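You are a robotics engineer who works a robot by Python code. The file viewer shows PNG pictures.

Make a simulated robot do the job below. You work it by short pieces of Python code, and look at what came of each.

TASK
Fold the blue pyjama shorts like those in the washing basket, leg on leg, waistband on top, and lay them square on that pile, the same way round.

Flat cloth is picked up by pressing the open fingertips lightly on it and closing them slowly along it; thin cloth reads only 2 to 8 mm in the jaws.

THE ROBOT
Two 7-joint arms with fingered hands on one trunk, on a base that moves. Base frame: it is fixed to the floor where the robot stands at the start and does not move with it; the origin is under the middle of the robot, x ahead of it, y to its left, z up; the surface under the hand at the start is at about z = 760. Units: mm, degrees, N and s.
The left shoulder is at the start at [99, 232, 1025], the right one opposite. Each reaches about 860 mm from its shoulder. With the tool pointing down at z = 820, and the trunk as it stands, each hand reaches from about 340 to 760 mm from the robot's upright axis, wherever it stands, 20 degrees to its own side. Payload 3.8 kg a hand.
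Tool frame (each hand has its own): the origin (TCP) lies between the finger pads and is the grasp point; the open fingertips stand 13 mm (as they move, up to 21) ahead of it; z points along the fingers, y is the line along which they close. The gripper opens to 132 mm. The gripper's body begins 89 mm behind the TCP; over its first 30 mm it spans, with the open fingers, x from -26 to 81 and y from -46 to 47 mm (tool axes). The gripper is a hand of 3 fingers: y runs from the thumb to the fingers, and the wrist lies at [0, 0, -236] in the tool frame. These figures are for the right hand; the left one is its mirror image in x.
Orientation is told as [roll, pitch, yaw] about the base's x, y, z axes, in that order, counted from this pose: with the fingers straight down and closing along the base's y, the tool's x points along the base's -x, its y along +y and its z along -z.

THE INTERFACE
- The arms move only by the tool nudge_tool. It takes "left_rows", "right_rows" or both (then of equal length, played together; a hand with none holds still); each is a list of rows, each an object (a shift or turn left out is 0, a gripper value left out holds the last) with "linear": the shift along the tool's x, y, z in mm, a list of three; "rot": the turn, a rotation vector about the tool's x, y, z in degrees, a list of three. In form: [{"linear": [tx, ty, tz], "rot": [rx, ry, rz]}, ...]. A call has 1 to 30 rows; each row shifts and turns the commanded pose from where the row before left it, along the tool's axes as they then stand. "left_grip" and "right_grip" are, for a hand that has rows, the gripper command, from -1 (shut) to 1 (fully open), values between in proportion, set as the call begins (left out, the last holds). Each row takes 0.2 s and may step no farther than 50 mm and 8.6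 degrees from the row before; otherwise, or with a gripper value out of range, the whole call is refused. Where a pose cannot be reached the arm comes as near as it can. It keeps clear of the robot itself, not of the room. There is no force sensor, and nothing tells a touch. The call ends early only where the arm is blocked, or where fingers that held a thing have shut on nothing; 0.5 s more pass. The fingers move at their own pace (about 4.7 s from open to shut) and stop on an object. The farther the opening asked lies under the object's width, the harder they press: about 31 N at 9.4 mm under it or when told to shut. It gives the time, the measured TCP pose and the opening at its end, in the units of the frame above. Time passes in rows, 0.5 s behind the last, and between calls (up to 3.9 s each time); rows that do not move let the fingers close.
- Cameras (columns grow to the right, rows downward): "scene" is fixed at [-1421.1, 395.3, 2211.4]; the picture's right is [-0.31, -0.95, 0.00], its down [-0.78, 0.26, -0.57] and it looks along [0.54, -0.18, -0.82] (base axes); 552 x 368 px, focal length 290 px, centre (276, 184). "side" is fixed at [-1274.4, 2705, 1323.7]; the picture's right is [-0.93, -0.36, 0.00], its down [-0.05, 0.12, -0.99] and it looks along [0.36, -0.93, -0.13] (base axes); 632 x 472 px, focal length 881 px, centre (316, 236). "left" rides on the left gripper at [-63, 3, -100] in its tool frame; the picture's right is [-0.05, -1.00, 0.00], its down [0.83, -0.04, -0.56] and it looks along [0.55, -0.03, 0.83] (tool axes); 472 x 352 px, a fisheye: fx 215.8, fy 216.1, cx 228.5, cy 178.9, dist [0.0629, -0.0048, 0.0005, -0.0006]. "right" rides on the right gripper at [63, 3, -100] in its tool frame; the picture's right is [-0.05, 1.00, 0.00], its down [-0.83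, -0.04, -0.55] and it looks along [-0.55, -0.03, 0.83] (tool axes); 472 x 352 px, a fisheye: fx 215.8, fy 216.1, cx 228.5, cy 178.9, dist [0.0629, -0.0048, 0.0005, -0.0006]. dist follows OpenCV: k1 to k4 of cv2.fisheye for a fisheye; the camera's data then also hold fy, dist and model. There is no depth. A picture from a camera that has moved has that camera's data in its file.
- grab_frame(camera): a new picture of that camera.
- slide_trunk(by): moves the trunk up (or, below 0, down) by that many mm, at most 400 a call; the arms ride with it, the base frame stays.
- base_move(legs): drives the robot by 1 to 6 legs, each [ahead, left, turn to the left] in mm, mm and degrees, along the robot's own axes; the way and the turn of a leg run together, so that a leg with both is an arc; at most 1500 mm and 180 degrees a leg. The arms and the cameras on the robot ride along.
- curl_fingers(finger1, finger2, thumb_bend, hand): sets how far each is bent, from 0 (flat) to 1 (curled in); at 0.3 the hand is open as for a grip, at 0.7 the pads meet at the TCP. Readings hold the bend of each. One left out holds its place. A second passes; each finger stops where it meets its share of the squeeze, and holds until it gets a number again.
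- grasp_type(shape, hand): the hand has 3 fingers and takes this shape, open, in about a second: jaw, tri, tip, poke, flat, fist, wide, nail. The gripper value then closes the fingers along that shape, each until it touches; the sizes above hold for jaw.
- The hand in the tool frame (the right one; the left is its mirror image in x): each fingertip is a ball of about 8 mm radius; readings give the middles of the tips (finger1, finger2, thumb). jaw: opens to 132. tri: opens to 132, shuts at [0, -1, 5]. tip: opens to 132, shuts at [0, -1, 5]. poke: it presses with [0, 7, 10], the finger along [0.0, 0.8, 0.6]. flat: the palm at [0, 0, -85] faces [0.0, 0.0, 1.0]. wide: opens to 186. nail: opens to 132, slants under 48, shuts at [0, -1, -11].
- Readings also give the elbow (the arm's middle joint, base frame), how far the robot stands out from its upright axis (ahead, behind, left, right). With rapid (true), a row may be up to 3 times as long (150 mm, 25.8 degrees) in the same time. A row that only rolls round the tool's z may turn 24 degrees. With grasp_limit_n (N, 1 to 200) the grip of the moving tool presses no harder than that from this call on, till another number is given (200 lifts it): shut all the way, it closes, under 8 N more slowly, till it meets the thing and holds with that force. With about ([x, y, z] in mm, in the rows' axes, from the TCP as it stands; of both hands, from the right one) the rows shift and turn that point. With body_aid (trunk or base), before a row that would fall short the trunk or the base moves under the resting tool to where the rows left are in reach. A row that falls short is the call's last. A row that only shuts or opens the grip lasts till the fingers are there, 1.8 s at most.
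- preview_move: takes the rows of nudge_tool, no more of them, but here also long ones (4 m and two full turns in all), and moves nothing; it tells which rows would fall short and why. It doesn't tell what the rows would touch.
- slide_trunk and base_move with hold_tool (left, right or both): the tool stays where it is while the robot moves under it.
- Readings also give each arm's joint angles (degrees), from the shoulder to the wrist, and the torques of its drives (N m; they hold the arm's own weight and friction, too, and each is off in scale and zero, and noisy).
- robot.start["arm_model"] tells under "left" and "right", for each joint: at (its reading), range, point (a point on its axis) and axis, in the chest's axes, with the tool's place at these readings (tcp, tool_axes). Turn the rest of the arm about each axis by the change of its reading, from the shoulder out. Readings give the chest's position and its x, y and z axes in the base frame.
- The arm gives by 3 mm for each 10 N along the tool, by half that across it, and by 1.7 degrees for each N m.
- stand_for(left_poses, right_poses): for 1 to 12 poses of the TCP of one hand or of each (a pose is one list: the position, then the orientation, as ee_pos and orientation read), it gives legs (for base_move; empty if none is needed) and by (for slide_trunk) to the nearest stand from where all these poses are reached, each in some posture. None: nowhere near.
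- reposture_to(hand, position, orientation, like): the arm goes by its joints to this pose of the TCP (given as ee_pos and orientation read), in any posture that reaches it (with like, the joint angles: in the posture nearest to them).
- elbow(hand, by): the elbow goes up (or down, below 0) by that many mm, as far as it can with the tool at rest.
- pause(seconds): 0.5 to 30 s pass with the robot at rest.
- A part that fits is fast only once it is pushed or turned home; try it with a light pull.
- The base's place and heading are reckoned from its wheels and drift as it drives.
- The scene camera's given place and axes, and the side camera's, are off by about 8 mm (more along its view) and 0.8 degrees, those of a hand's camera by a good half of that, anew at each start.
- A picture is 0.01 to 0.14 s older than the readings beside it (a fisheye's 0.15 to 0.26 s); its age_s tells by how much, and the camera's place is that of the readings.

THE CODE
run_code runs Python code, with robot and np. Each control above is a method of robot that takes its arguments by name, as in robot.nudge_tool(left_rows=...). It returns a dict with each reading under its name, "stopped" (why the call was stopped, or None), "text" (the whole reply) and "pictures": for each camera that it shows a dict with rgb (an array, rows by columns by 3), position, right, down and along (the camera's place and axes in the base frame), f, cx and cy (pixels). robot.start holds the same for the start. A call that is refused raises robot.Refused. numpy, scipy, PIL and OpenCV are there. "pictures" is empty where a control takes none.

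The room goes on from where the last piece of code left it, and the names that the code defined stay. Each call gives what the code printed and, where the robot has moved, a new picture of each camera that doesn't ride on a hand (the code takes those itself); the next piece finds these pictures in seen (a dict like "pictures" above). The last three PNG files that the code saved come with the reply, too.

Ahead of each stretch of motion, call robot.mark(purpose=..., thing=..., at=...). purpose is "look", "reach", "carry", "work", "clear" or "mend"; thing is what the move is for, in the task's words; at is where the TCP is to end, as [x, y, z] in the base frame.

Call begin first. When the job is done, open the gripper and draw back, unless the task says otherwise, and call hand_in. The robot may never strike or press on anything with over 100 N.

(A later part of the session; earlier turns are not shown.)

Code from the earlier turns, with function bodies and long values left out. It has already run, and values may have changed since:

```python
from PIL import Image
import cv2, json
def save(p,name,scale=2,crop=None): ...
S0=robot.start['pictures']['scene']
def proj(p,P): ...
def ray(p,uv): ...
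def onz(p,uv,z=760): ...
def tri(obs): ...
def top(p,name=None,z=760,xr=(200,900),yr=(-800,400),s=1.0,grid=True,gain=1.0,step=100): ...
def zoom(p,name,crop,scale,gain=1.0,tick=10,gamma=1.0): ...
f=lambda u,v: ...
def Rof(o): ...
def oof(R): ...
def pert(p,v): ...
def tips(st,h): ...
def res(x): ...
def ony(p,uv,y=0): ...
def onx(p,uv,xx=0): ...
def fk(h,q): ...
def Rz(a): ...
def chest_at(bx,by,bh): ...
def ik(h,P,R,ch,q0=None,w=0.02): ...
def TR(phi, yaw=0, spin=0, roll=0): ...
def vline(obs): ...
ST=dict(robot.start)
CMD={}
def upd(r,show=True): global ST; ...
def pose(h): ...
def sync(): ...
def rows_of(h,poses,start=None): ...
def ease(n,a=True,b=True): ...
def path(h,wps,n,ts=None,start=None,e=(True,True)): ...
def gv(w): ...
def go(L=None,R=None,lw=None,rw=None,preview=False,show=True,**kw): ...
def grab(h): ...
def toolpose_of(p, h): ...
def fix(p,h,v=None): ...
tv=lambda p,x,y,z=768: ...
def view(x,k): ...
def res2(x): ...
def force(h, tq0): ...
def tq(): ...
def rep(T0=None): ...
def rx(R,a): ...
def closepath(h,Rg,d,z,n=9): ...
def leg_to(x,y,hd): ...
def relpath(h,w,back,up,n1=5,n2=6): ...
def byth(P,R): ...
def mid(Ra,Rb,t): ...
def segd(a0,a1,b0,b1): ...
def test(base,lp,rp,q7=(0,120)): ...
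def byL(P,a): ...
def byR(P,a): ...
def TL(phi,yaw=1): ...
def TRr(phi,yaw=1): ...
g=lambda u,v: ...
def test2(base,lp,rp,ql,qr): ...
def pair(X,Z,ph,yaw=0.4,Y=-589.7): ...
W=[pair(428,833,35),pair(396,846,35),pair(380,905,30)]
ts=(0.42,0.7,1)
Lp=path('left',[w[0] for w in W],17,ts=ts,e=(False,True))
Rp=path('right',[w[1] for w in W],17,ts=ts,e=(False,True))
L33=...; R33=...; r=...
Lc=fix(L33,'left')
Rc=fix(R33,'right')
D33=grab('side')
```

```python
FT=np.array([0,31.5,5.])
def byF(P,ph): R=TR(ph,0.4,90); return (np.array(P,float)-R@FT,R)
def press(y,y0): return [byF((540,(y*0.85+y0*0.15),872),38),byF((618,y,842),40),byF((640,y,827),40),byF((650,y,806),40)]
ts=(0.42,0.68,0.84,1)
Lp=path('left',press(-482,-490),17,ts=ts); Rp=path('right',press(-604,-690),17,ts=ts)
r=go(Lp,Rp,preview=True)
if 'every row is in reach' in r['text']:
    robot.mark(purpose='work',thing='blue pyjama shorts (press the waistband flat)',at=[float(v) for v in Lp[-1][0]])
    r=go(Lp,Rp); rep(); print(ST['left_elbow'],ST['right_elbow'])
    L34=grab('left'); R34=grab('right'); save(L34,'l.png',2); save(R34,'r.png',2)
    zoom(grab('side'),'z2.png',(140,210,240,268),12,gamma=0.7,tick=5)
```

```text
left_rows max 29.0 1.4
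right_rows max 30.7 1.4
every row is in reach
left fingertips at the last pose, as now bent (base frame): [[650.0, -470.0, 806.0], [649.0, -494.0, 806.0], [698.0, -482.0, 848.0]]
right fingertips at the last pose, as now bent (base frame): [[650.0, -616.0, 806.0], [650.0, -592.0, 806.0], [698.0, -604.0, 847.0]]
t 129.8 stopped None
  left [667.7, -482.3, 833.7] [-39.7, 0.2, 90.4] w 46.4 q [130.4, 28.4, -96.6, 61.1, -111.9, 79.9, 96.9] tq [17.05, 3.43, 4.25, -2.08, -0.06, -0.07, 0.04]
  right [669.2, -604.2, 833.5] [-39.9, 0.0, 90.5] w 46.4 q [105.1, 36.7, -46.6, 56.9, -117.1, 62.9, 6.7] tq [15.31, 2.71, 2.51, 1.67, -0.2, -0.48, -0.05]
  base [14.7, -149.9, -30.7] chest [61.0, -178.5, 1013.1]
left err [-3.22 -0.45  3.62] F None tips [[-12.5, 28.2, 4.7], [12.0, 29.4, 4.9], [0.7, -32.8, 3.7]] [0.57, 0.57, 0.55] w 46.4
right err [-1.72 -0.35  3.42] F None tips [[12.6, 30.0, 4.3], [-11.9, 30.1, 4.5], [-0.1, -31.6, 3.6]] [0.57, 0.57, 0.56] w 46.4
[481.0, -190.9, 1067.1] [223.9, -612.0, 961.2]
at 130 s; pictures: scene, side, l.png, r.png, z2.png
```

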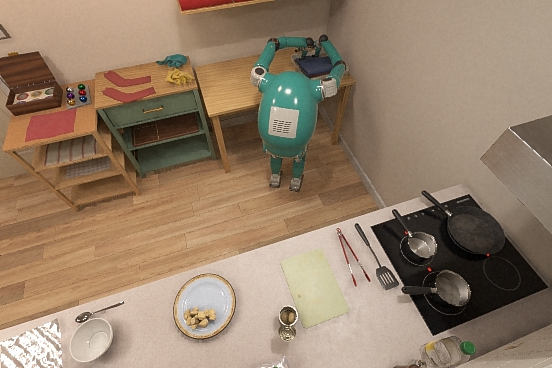

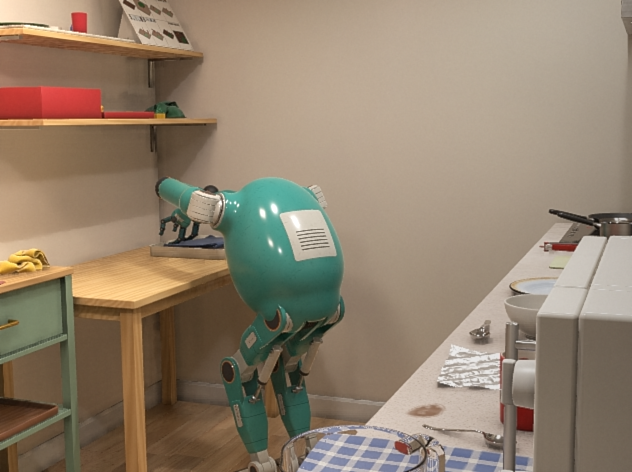

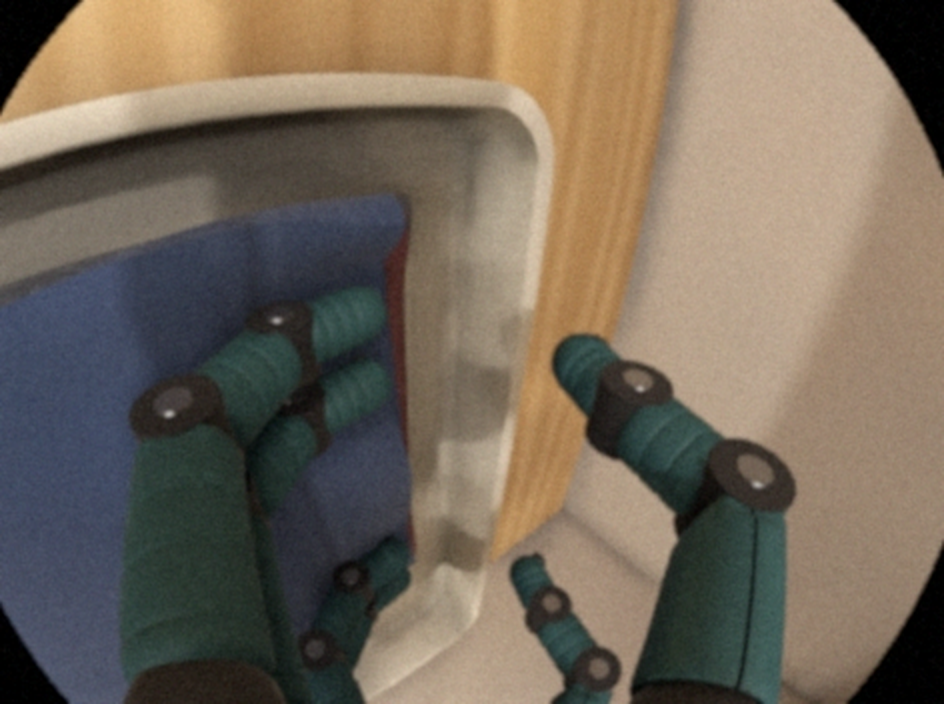

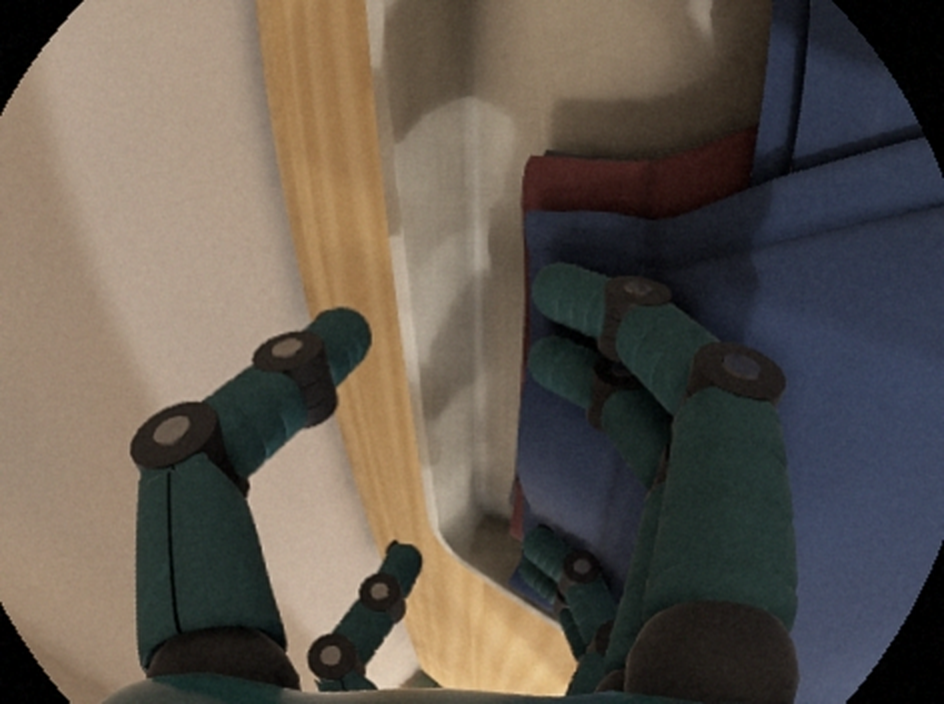

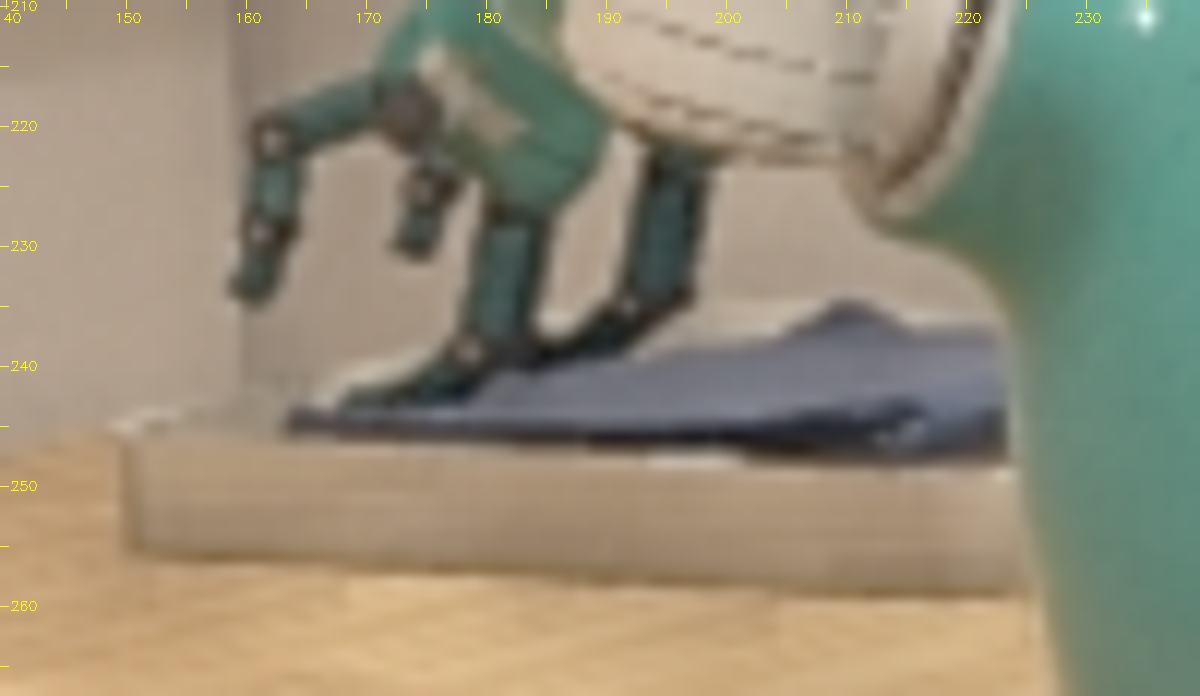

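```python
Rz30=TR(30,0.4,90)
Lp=path('left',[((660,-482,868),CMD['left'][1]),((520,-455,985),Rz30)],12,ts=(0.25,1))
Rp=path('right',[((660,-604,868),CMD['right'][1]),((505,-660,985),Rz30)],12,ts=(0.25,1))
r=go(Lp,Rp,preview=True)
if 'every row is in reach' in r['text']:
    robot.mark(purpose='clear',thing='blue pyjama shorts',at=[520,-455,985])
    r=go(Lp,Rp,lw=110,rw=110); print(ST['left_elbow'],ST['right_elbow'])
    L35=grab('left'); R35=grab('right')
    Image.fromarray(np.hstack([cv2.resize(np.asarray(p['rgb']).astype(np.uint8),None,fx=1.6,fy=1.6,interpolation=cv2.INTER_CUBIC) for p in(L35,R35)])).save('l.png')
    a=top(fix(L35,'left'),None,z=810,xr=(320,760),yr=(-850,-380),s=1.3,step=50,gain=1.2); b=top(fix(R35,'right'),None,z=810,xr=(320,760),yr=(-850,-380),s=1.3,step=50,gain=1.2)
    Image.fromarray(np.hstack([a,b])).save('t.png')
    zoom(grab('side'),'z2.png',(140,210,240,268),12,gamma=0.7,tick=5)
```

```text
left_rows max 27.3 1.5
right_rows max 30.6 1.5
every row is in reach
left fingertips at the last pose, as now bent (base frame): [[496.0, -443.0, 966.0], [496.0, -467.0, 966.0], [549.0, -455.0, 998.0]]
right fingertips at the last pose, as now bent (base frame): [[481.0, -672.0, 966.0], [481.0, -648.0, 966.0], [534.0, -660.0, 998.0]]
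t 133.2 stopped None
  left [518.8, -454.5, 985.6] [-30.1, 0.0, 90.4] w 111.6 q [146.7, 34.5, -85.6, 79.9, -92.3, 99.9, 104.5] tq [17.23, 3.35, 6.2, -2.59, -0.45, 0.27, 0.04]
  right [504.3, -660.1, 984.7] [-29.9, 0.2, 90.2] w 111.9 q [110.0, 61.0, -38.8, 81.3, -101.0, 92.4, 11.2] tq [15.05, 3.94, 4.62, 0.7, -0.36, -0.5, -0.06]
  base [14.8, -150.0, -30.7] chest [62.2, -179.1, 1012.9]
[462.0, -164.0, 1169.0] [131.8, -691.0, 1035.9]
at 133 s; pictures: scene, side, l.png, t.png, z2.png
```

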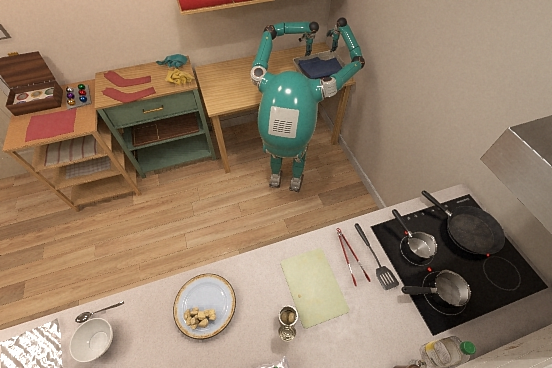

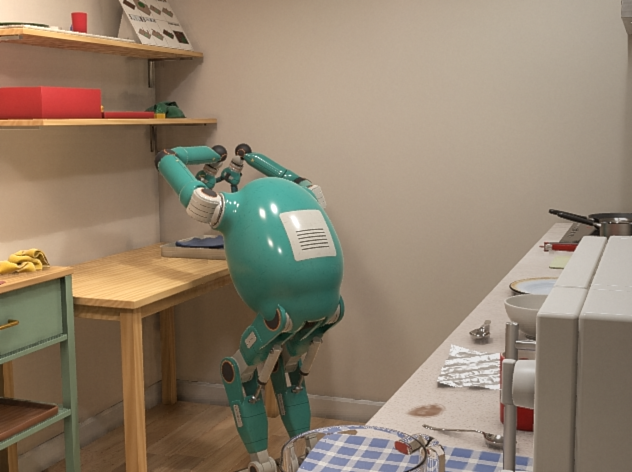

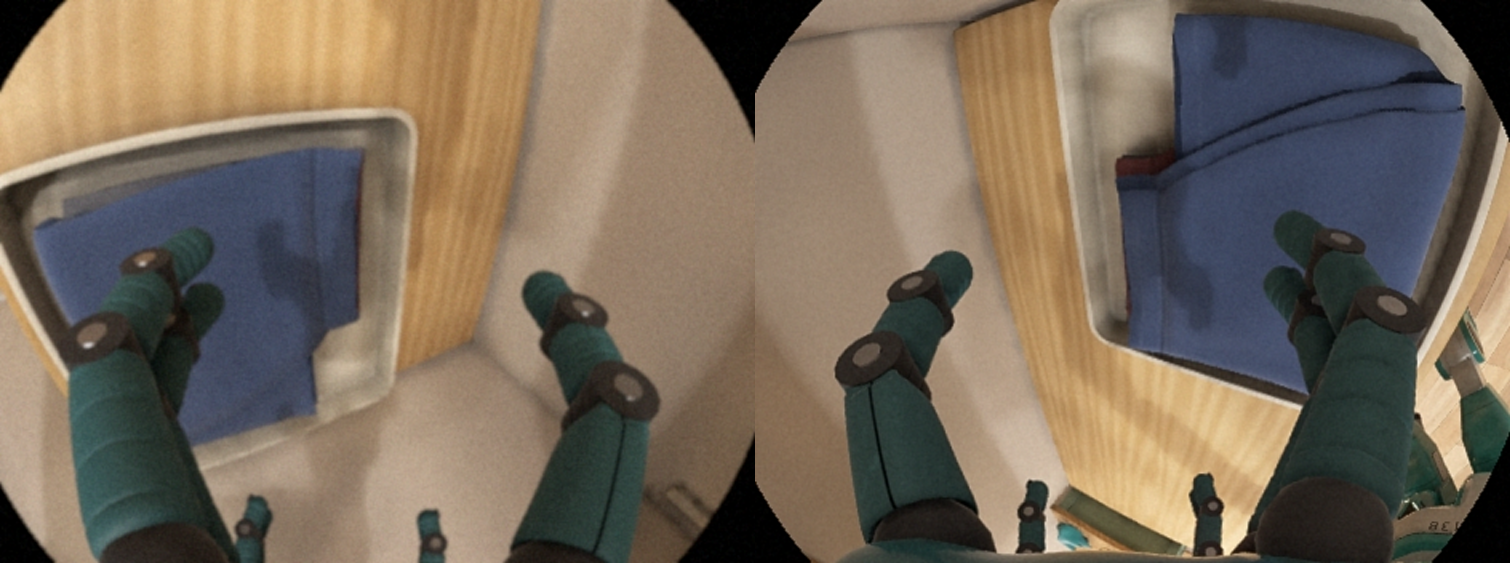

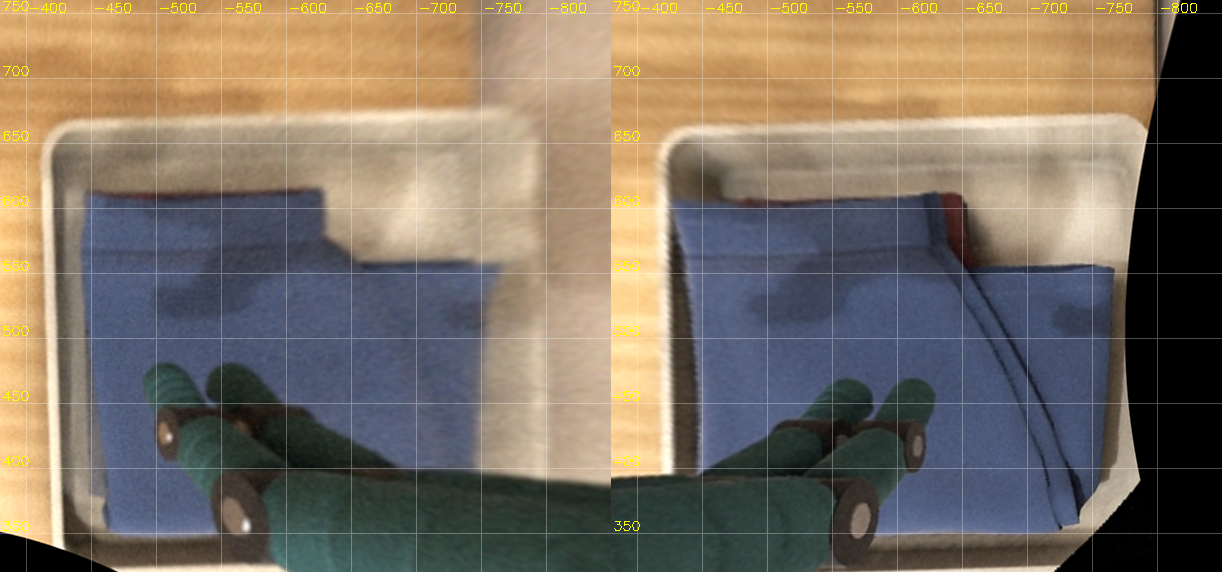

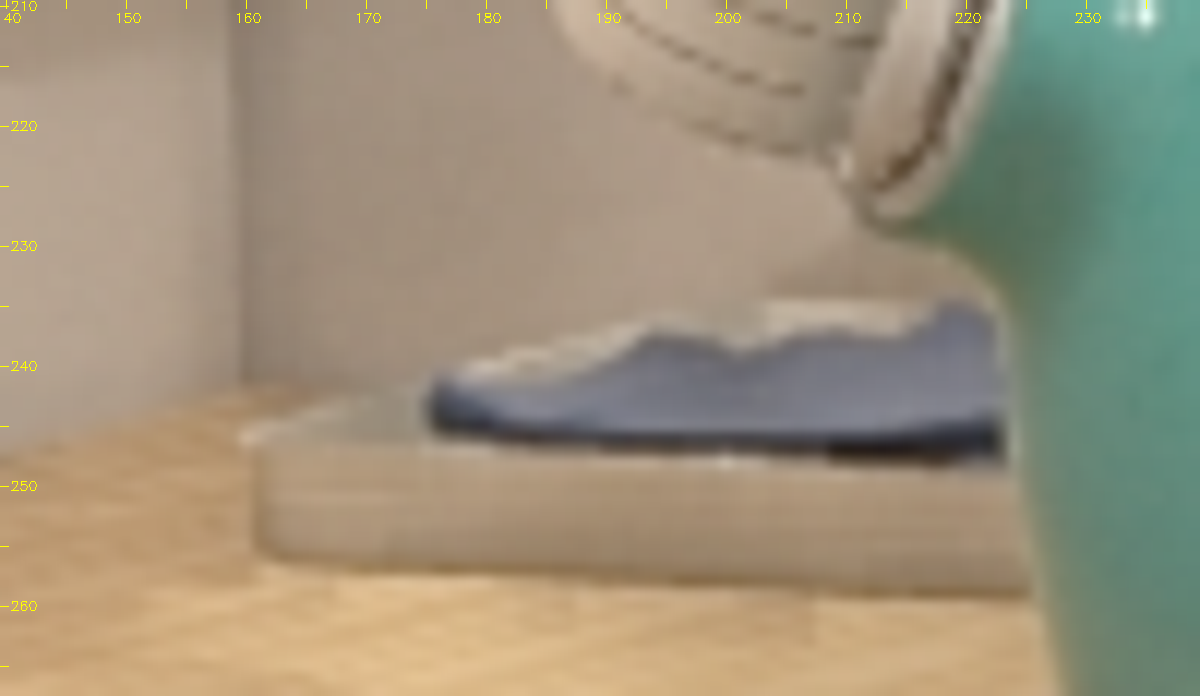

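```python
print(ST['t'],ST['left_ee_pos'],ST['right_ee_pos'],ST['robot x, y, heading'])
S35=grab('scene'); D35=grab('side')
def crop(p,c,s,gm=0.75):
    a=(np.clip(np.asarray(p['rgb'])/255.,0,1)**gm*255).astype(np.uint8)[c[1]:c[3],c[0]:c[2]]
    return cv2.resize(a,None,fx=s,fy=s,interpolation=cv2.INTER_CUBIC)
Image.fromarray(np.hstack([crop(S0,(280,35,360,95),8),crop(S35,(280,35,360,95),8)])).save('z3.png')
kw=dict(z=812,xr=(270,760),yr=(-850,-380),s=1.3,step=50,gain=1.1)
Image.fromarray(np.hstack([top(fix(L33,'left'),None,**kw),top(fix(L35,'left'),None,**kw)])).save('tl.png')
Image.fromarray(np.hstack([top(fix(R33,'right'),None,**kw),top(fix(R35,'right'),None,**kw)])).save('tr.png')
```

```text
133.2 [518.8, -454.5, 985.6] [504.3, -660.1, 984.7] [14.8, -150.0, -30.7]
at 133 s; pictures: z3.png, tl.png, tr.png
```

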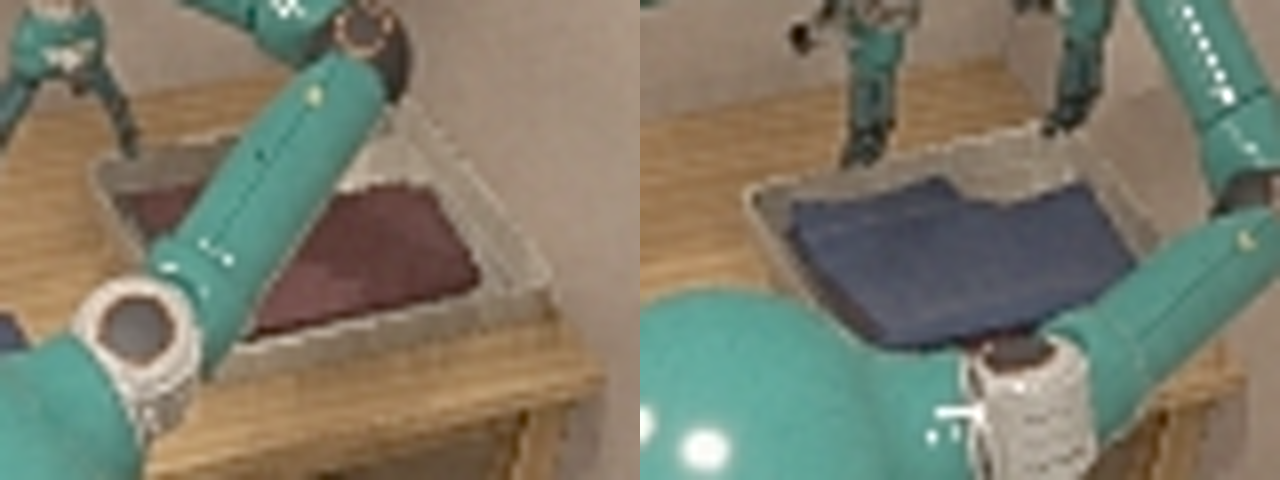

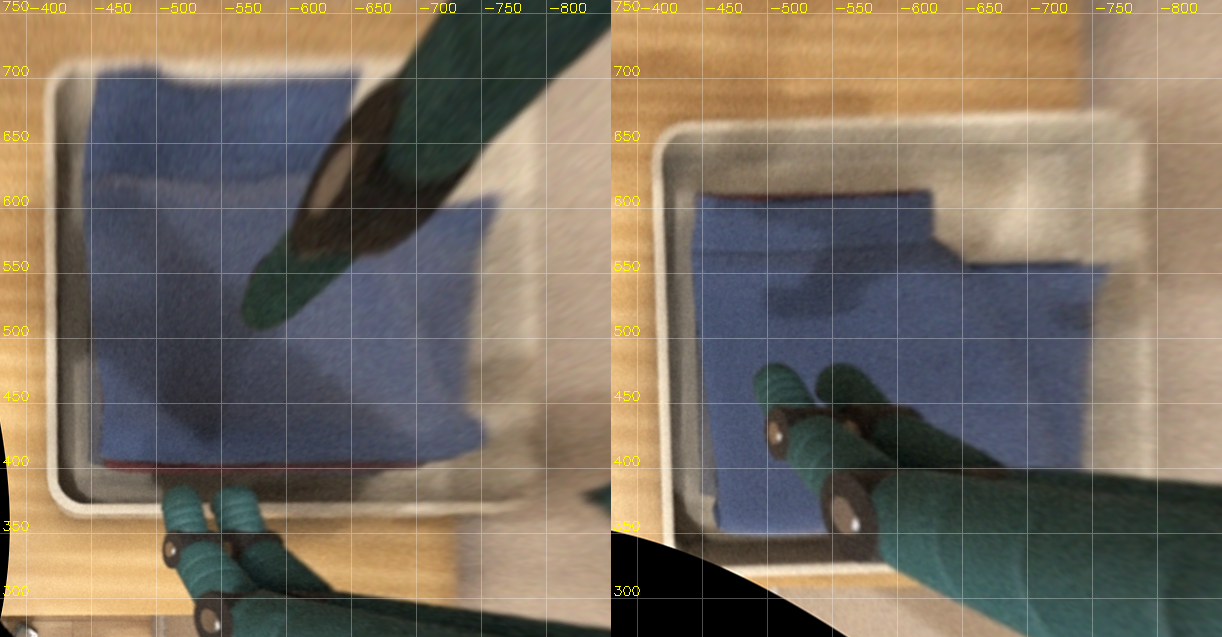

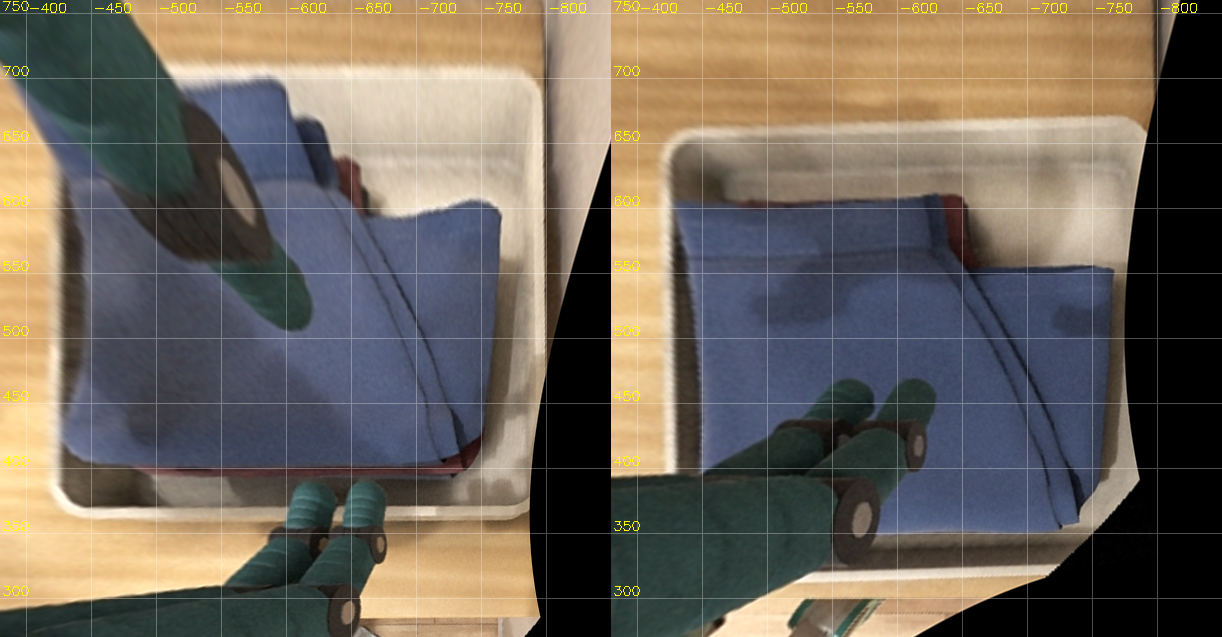

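```python
print(ST['right_fingertips'])
FT2=np.mean(np.array(ST['right_fingertips'][:2]),0)
def byF2(P,ph): R=TR(ph,0.4,90); return (np.array(P,float)-R@FT2,R)
Rp=path('right',[byF2((345,-612,893),35),byF2((299,-594,838),38),byF2((301,-592,790),38)],12,ts=(0.48,0.78,1))
r=go(None,Rp,preview=True)
ch=(np.array(ST['chest position']),np.array(ST['chest axes']).T); q=ST['right_joint angles']
for P,R in Rp[2::3]:
    q,e,el=ik('right',P,R,ch,q); print(q.round(0),round(e,1),el.round(0))
```

```text
[[12.3, 63.6, 4.6], [-12.1, 63.0, 5.0], [0.2, -63.8, 4.6]]
right_rows max 30.3 1.1
every row is in reach
right fingertips at the last pose, as now bent (base frame): [[301.0, -604.0, 790.0], [301.0, -580.0, 790.0], [400.0, -591.0, 869.0]]
[102.  69. -35.  99. -98.  90.  20.] 0.0 [  83. -713. 1020.]
[ 87.  81. -28. 120. -96.  81.  29.] 0.0 [   3. -728. 1010.]
[  70.   91.  -24.  133. -102.   65.   35.] 0.0 [ -65. -726. 1019.]
[  65.   89.  -27.  134. -109.   62.   37.] 0.0 [ -64. -726.  999.]
at 133 s; pictures: scene, side
```

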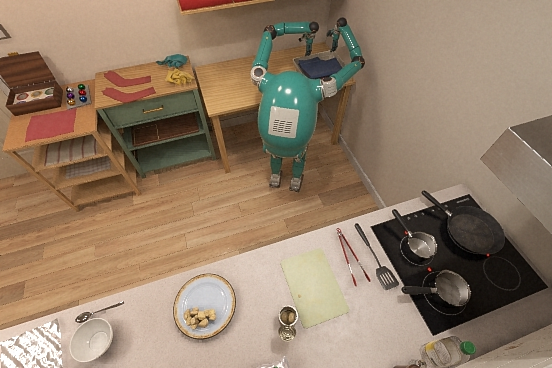

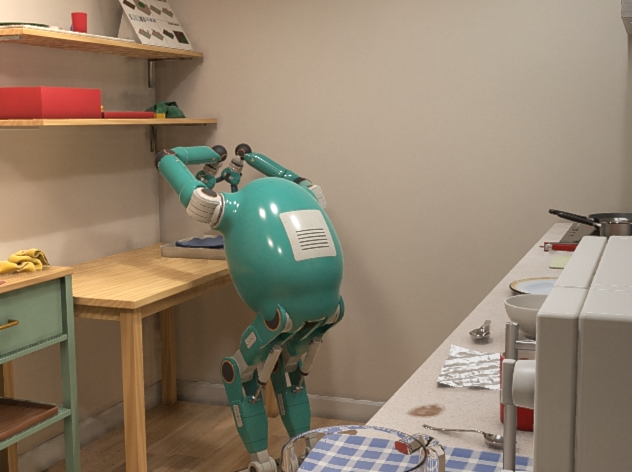

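```python
robot.mark(purpose='mend',thing='washing basket (push it back to its place)',at=[402,-592,833])
r=go(None,Rp); rep(); print(ST['right_elbow']); T0=tq()
R36=grab('right'); save(R36,'r.png',2)
top(fix(R36,'right'),'tr.png',**kw);
```

```text
t 135.9 stopped None
  left [518.8, -454.7, 985.4] [-30.1, 0.0, 90.4] w 111.6 q [146.7, 34.5, -85.6, 79.9, -92.4, 99.9, 104.5] tq [17.79, 3.29, 5.99, -2.41, -0.35, 0.17, 0.04]
  right [347.9, -591.7, 832.4] [-38.0, -0.2, 90.5] w 111.9 q [63.6, 87.4, -24.6, 133.8, -109.4, 63.3, 35.8] tq [6.6, 8.53, 5.08, -0.06, -0.4, -0.57, -0.07]
  base [14.7, -150.0, -30.7] chest [62.0, -179.1, 1013.0]
left err [-1.2  0.3  0.4] F None tips [[-11.3, 63.1, 4.8], [12.7, 63.8, 4.9], [0.1, -63.8, 4.4]] [0.37, 0.36, 0.35] w 111.6
right err [-0.02 -0.13 -0.35] F None tips [[12.3, 63.6, 4.6], [-12.1, 63.0, 5.0], [0.2, -63.8, 4.6]] [0.37, 0.36, 0.35] w 111.9
[-63.8, -726.1, 989.9]
at 136 s; pictures: scene, side, r.png, tr.png
```

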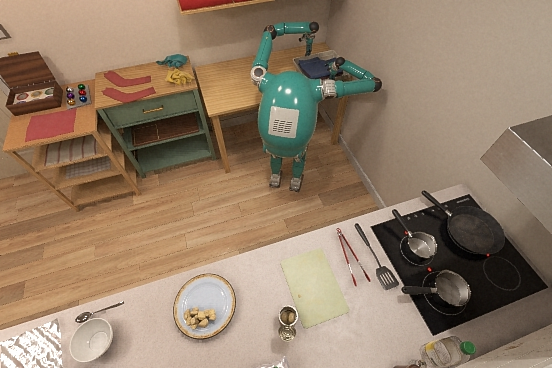

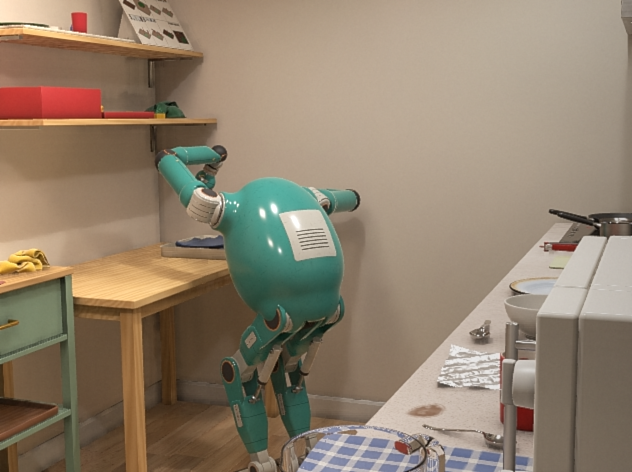

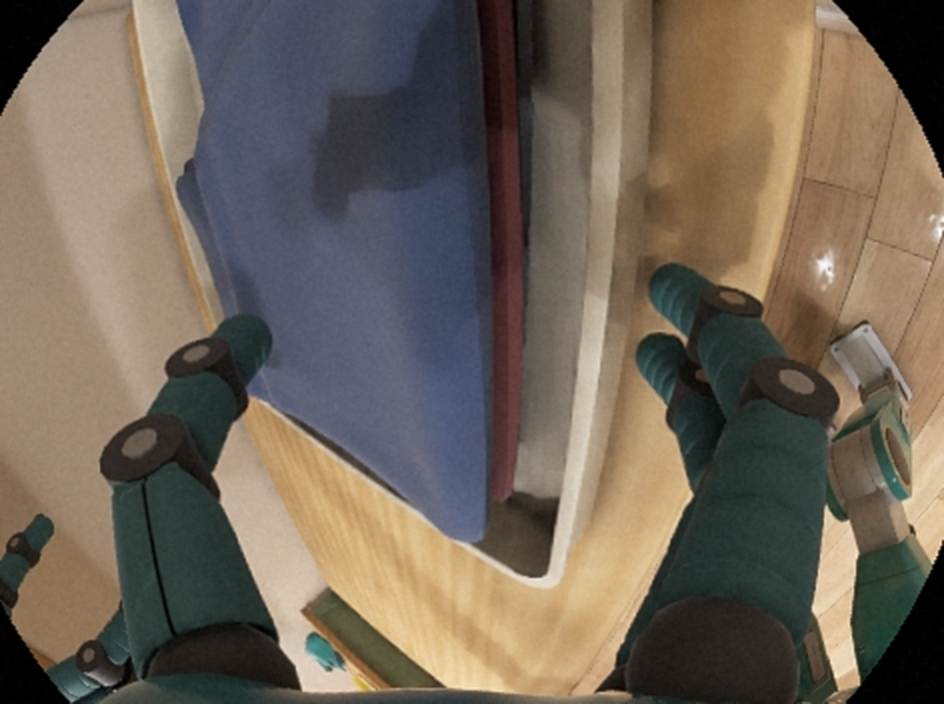

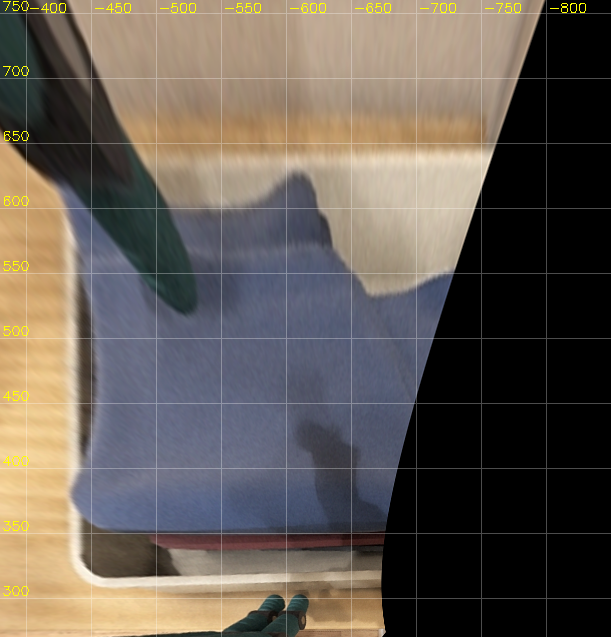

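```python
r=go(None,path('right',[byF2((357,-592,790),38)],11)); rep(T0)
R37=grab('right'); L37=grab('left'); D37=grab('side')
Image.fromarray(np.hstack([top(fix(L37,'left'),None,**kw),top(fix(R37,'right'),None,**kw)])).save('tr.png')
Image.fromarray(np.vstack([crop(D33,(140,220,240,268),10),crop(D37,(140,220,240,268),10)])).save('z2.png')
```

```text
t 138.4 stopped None
  left [518.6, -454.8, 985.4] [-30.2, -0.1, 90.4] w 111.6 q [146.7, 34.5, -85.6, 79.9, -92.4, 99.9, 104.5] tq [17.72, 4.52, 5.99, -2.19, -0.41, 0.19, 0.07]
  right [402.6, -591.4, 832.6] [-37.6, -0.2, 90.4] w 110.2 q [74.0, 75.7, -31.0, 124.8, -112.8, 70.9, 33.3] tq [10.63, 6.58, 6.2, 0.33, -1.01, -1.17, -0.03]
  base [14.7, -150.0, -30.7] chest [61.9, -179.2, 1013.0]
left err [-1.4  0.2  0.4] F [-0.73 -1.59 -0.59] tips [[-11.3, 63.1, 4.8], [12.7, 63.8, 4.9], [0.1, -63.8, 4.4]] [0.37, 0.36, 0.35] w 111.6
right err [-1.32  0.17 -0.15] F [-6.55 -2.68 -3.02] tips [[12.3, 63.6, 4.6], [-12.1, 63.0, 5.0], [0.2, -63.8, 4.6]] [0.37, 0.37, 0.36] w 110.2
at 138 s; pictures: scene, side, tr.png, z2.png
```

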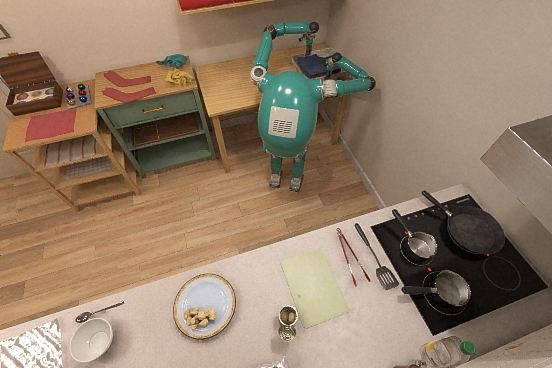

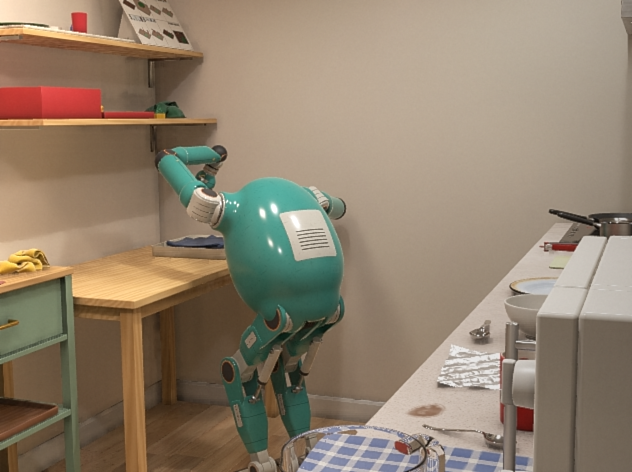

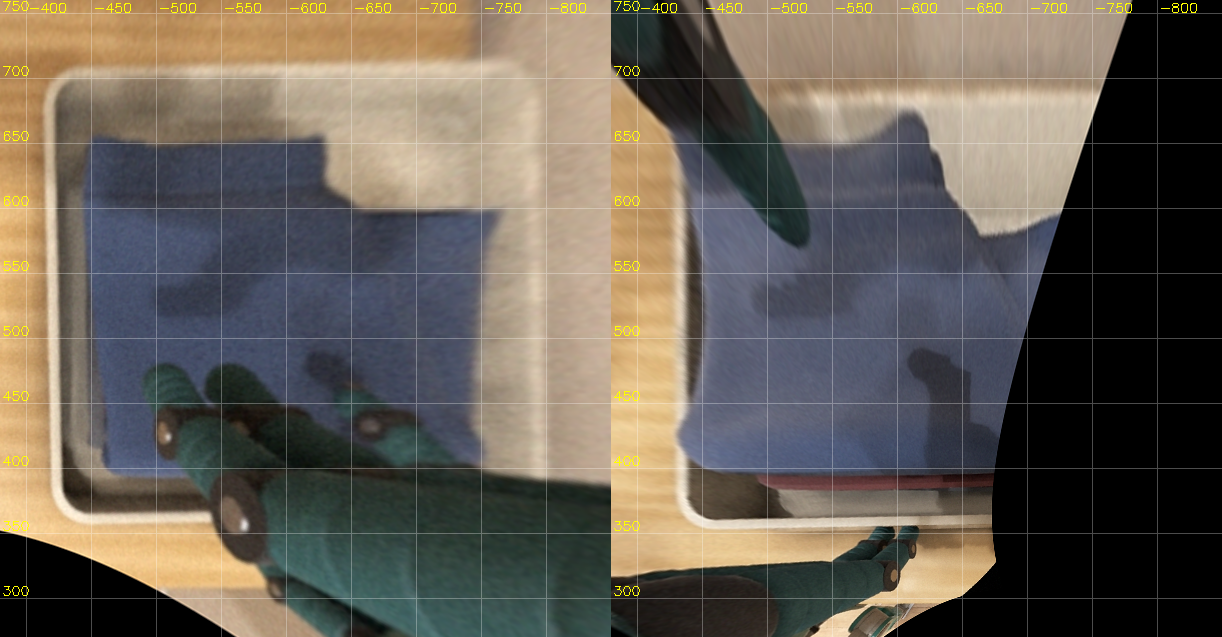

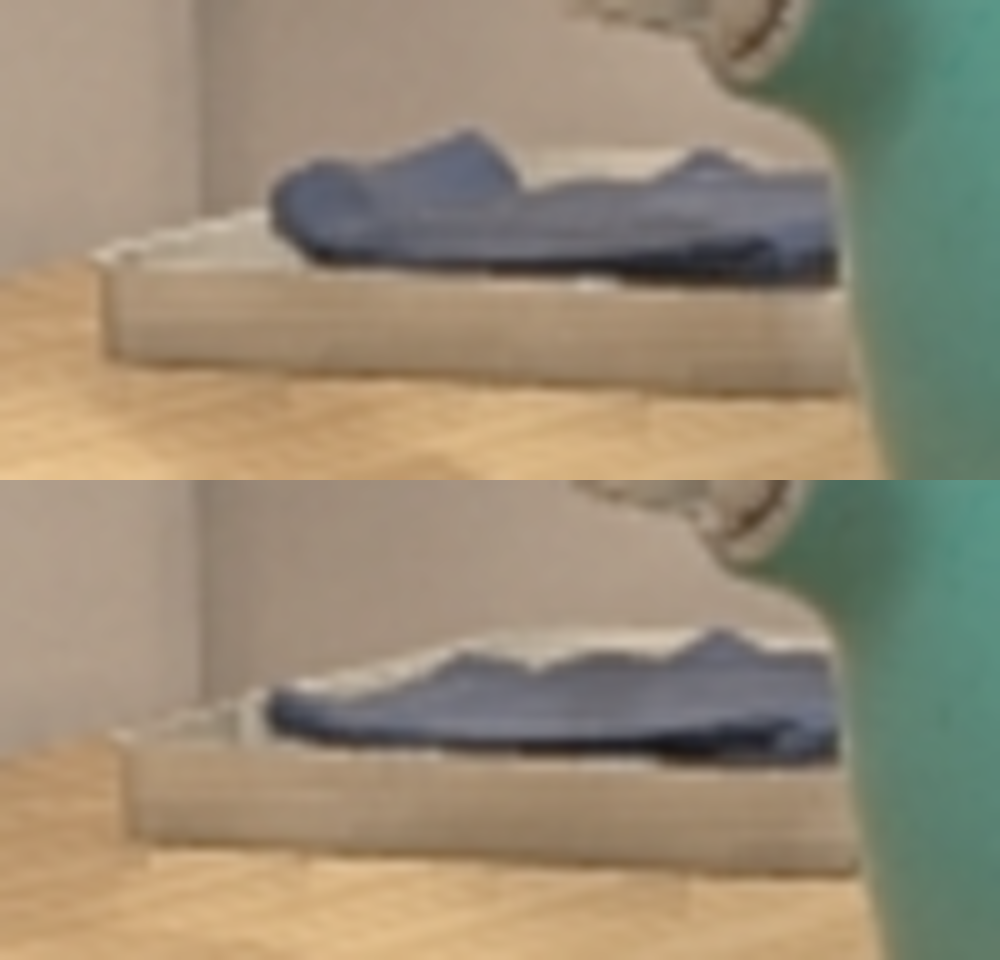

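```python
Rp=path('right',[byF2((338,-592,797),38),byF2((330,-600,850),37),byF2((345,-640,960),32)],11,ts=(0.18,0.48,1))
r=go(None,Rp,preview=True)
if 'every row is in reach' in r['text']:
    robot.mark(purpose='clear',thing='washing basket',at=[float(v) for v in Rp[-1][0]])
    r=go(None,Rp); print(ST['right_elbow'])
    R38=grab('right'); L38=grab('left'); S38=grab('scene')
    kw2=dict(kw); kw2['z']=808
    Image.fromarray(np.hstack([top(fix(L38,'left'),None,**kw2),top(fix(R38,'right'),None,**kw2)])).save('tr.png')
    Image.fromarray(np.hstack([crop(S0,(280,35,360,95),8),crop(S38,(280,35,360,95),8)])).save('z3.png')
    save(R38,'r.png',2)
```

```text
right_rows max 24.8 1.1
every row is in reach
right fingertips at the last pose, as now bent (base frame): [[345.0, -651.0, 960.0], [344.0, -627.0, 960.0], [452.0, -639.0, 1028.0]]
t 141.0 stopped None
  left [518.7, -454.8, 985.4] [-30.2, -0.1, 90.4] w 111.6 q [146.7, 34.5, -85.6, 79.9, -92.4, 99.9, 104.5] tq [17.64, 4.04, 6.69, -2.28, -0.43, 0.18, -0.02]
  right [394.8, -639.3, 998.3] [-32.0, 0.2, 90.5] w 108.5 q [98.6, 77.6, -27.5, 107.0, -90.8, 92.8, 21.5] tq [10.41, 5.05, 4.6, -0.11, -0.46, -0.61, 0.03]
  base [14.7, -150.0, -30.7] chest [61.9, -179.1, 1013.2]
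[34.0, -724.0, 1035.1]
at 141 s; pictures: scene, side, tr.png, z3.png, r.png
```

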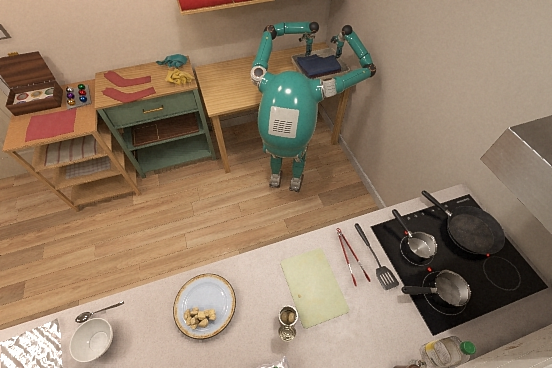

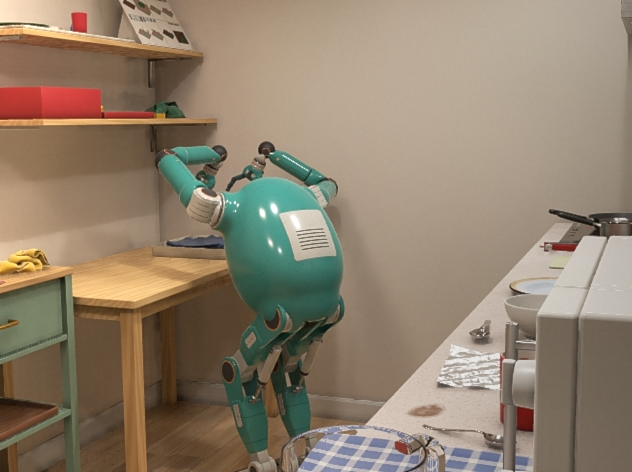

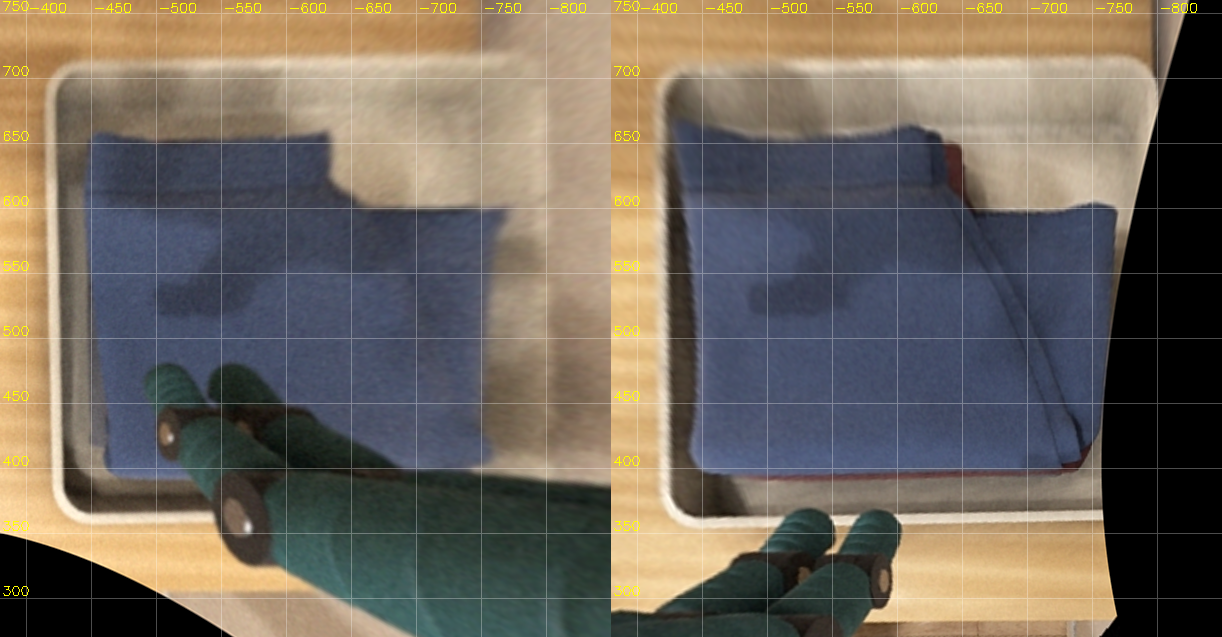

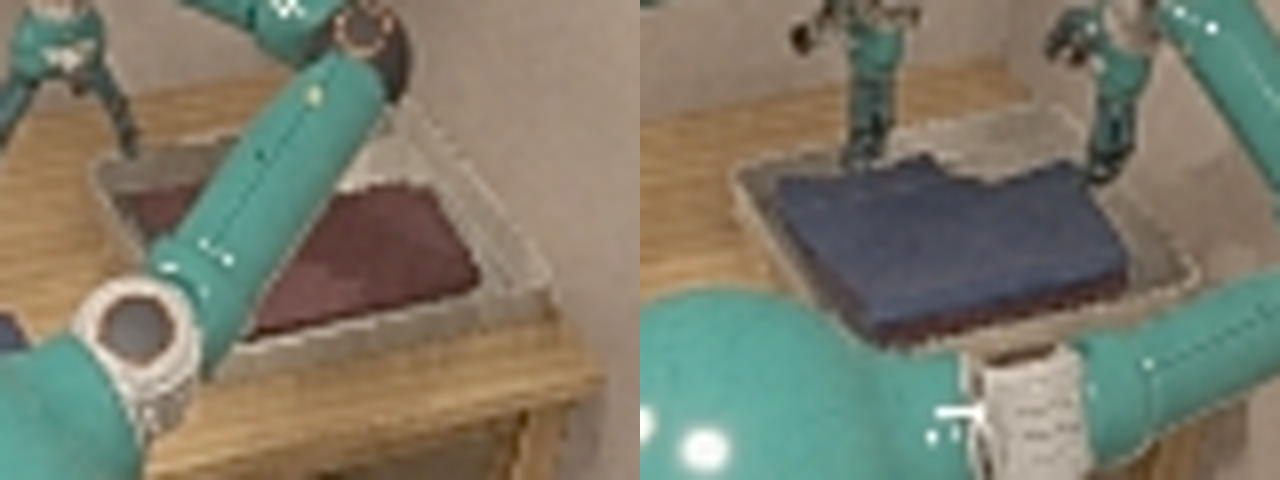

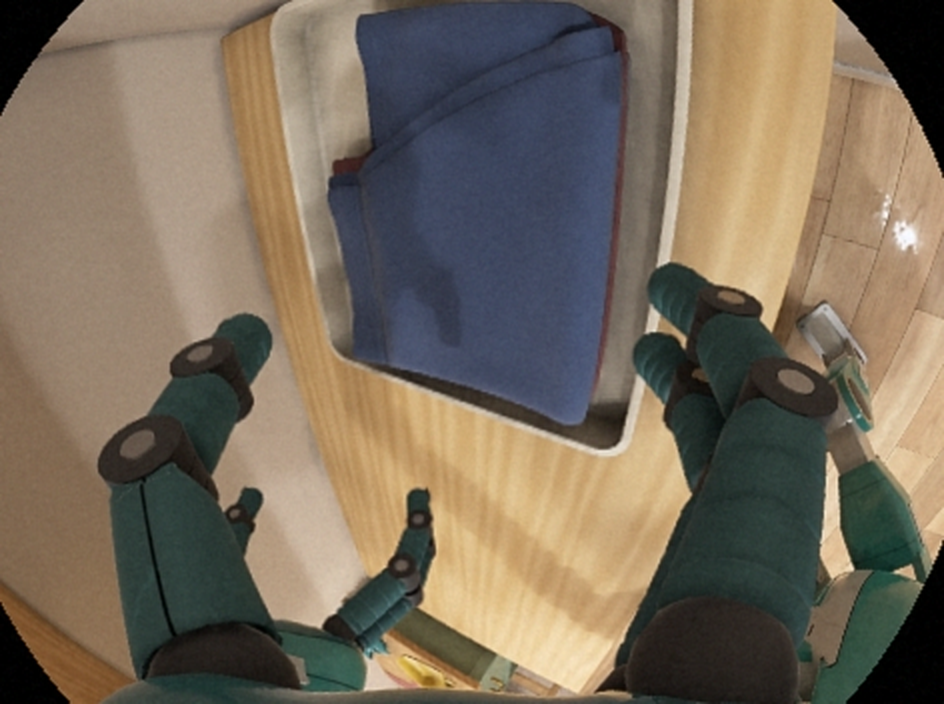

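Request:
hand_in()

```text
Handed in.
```

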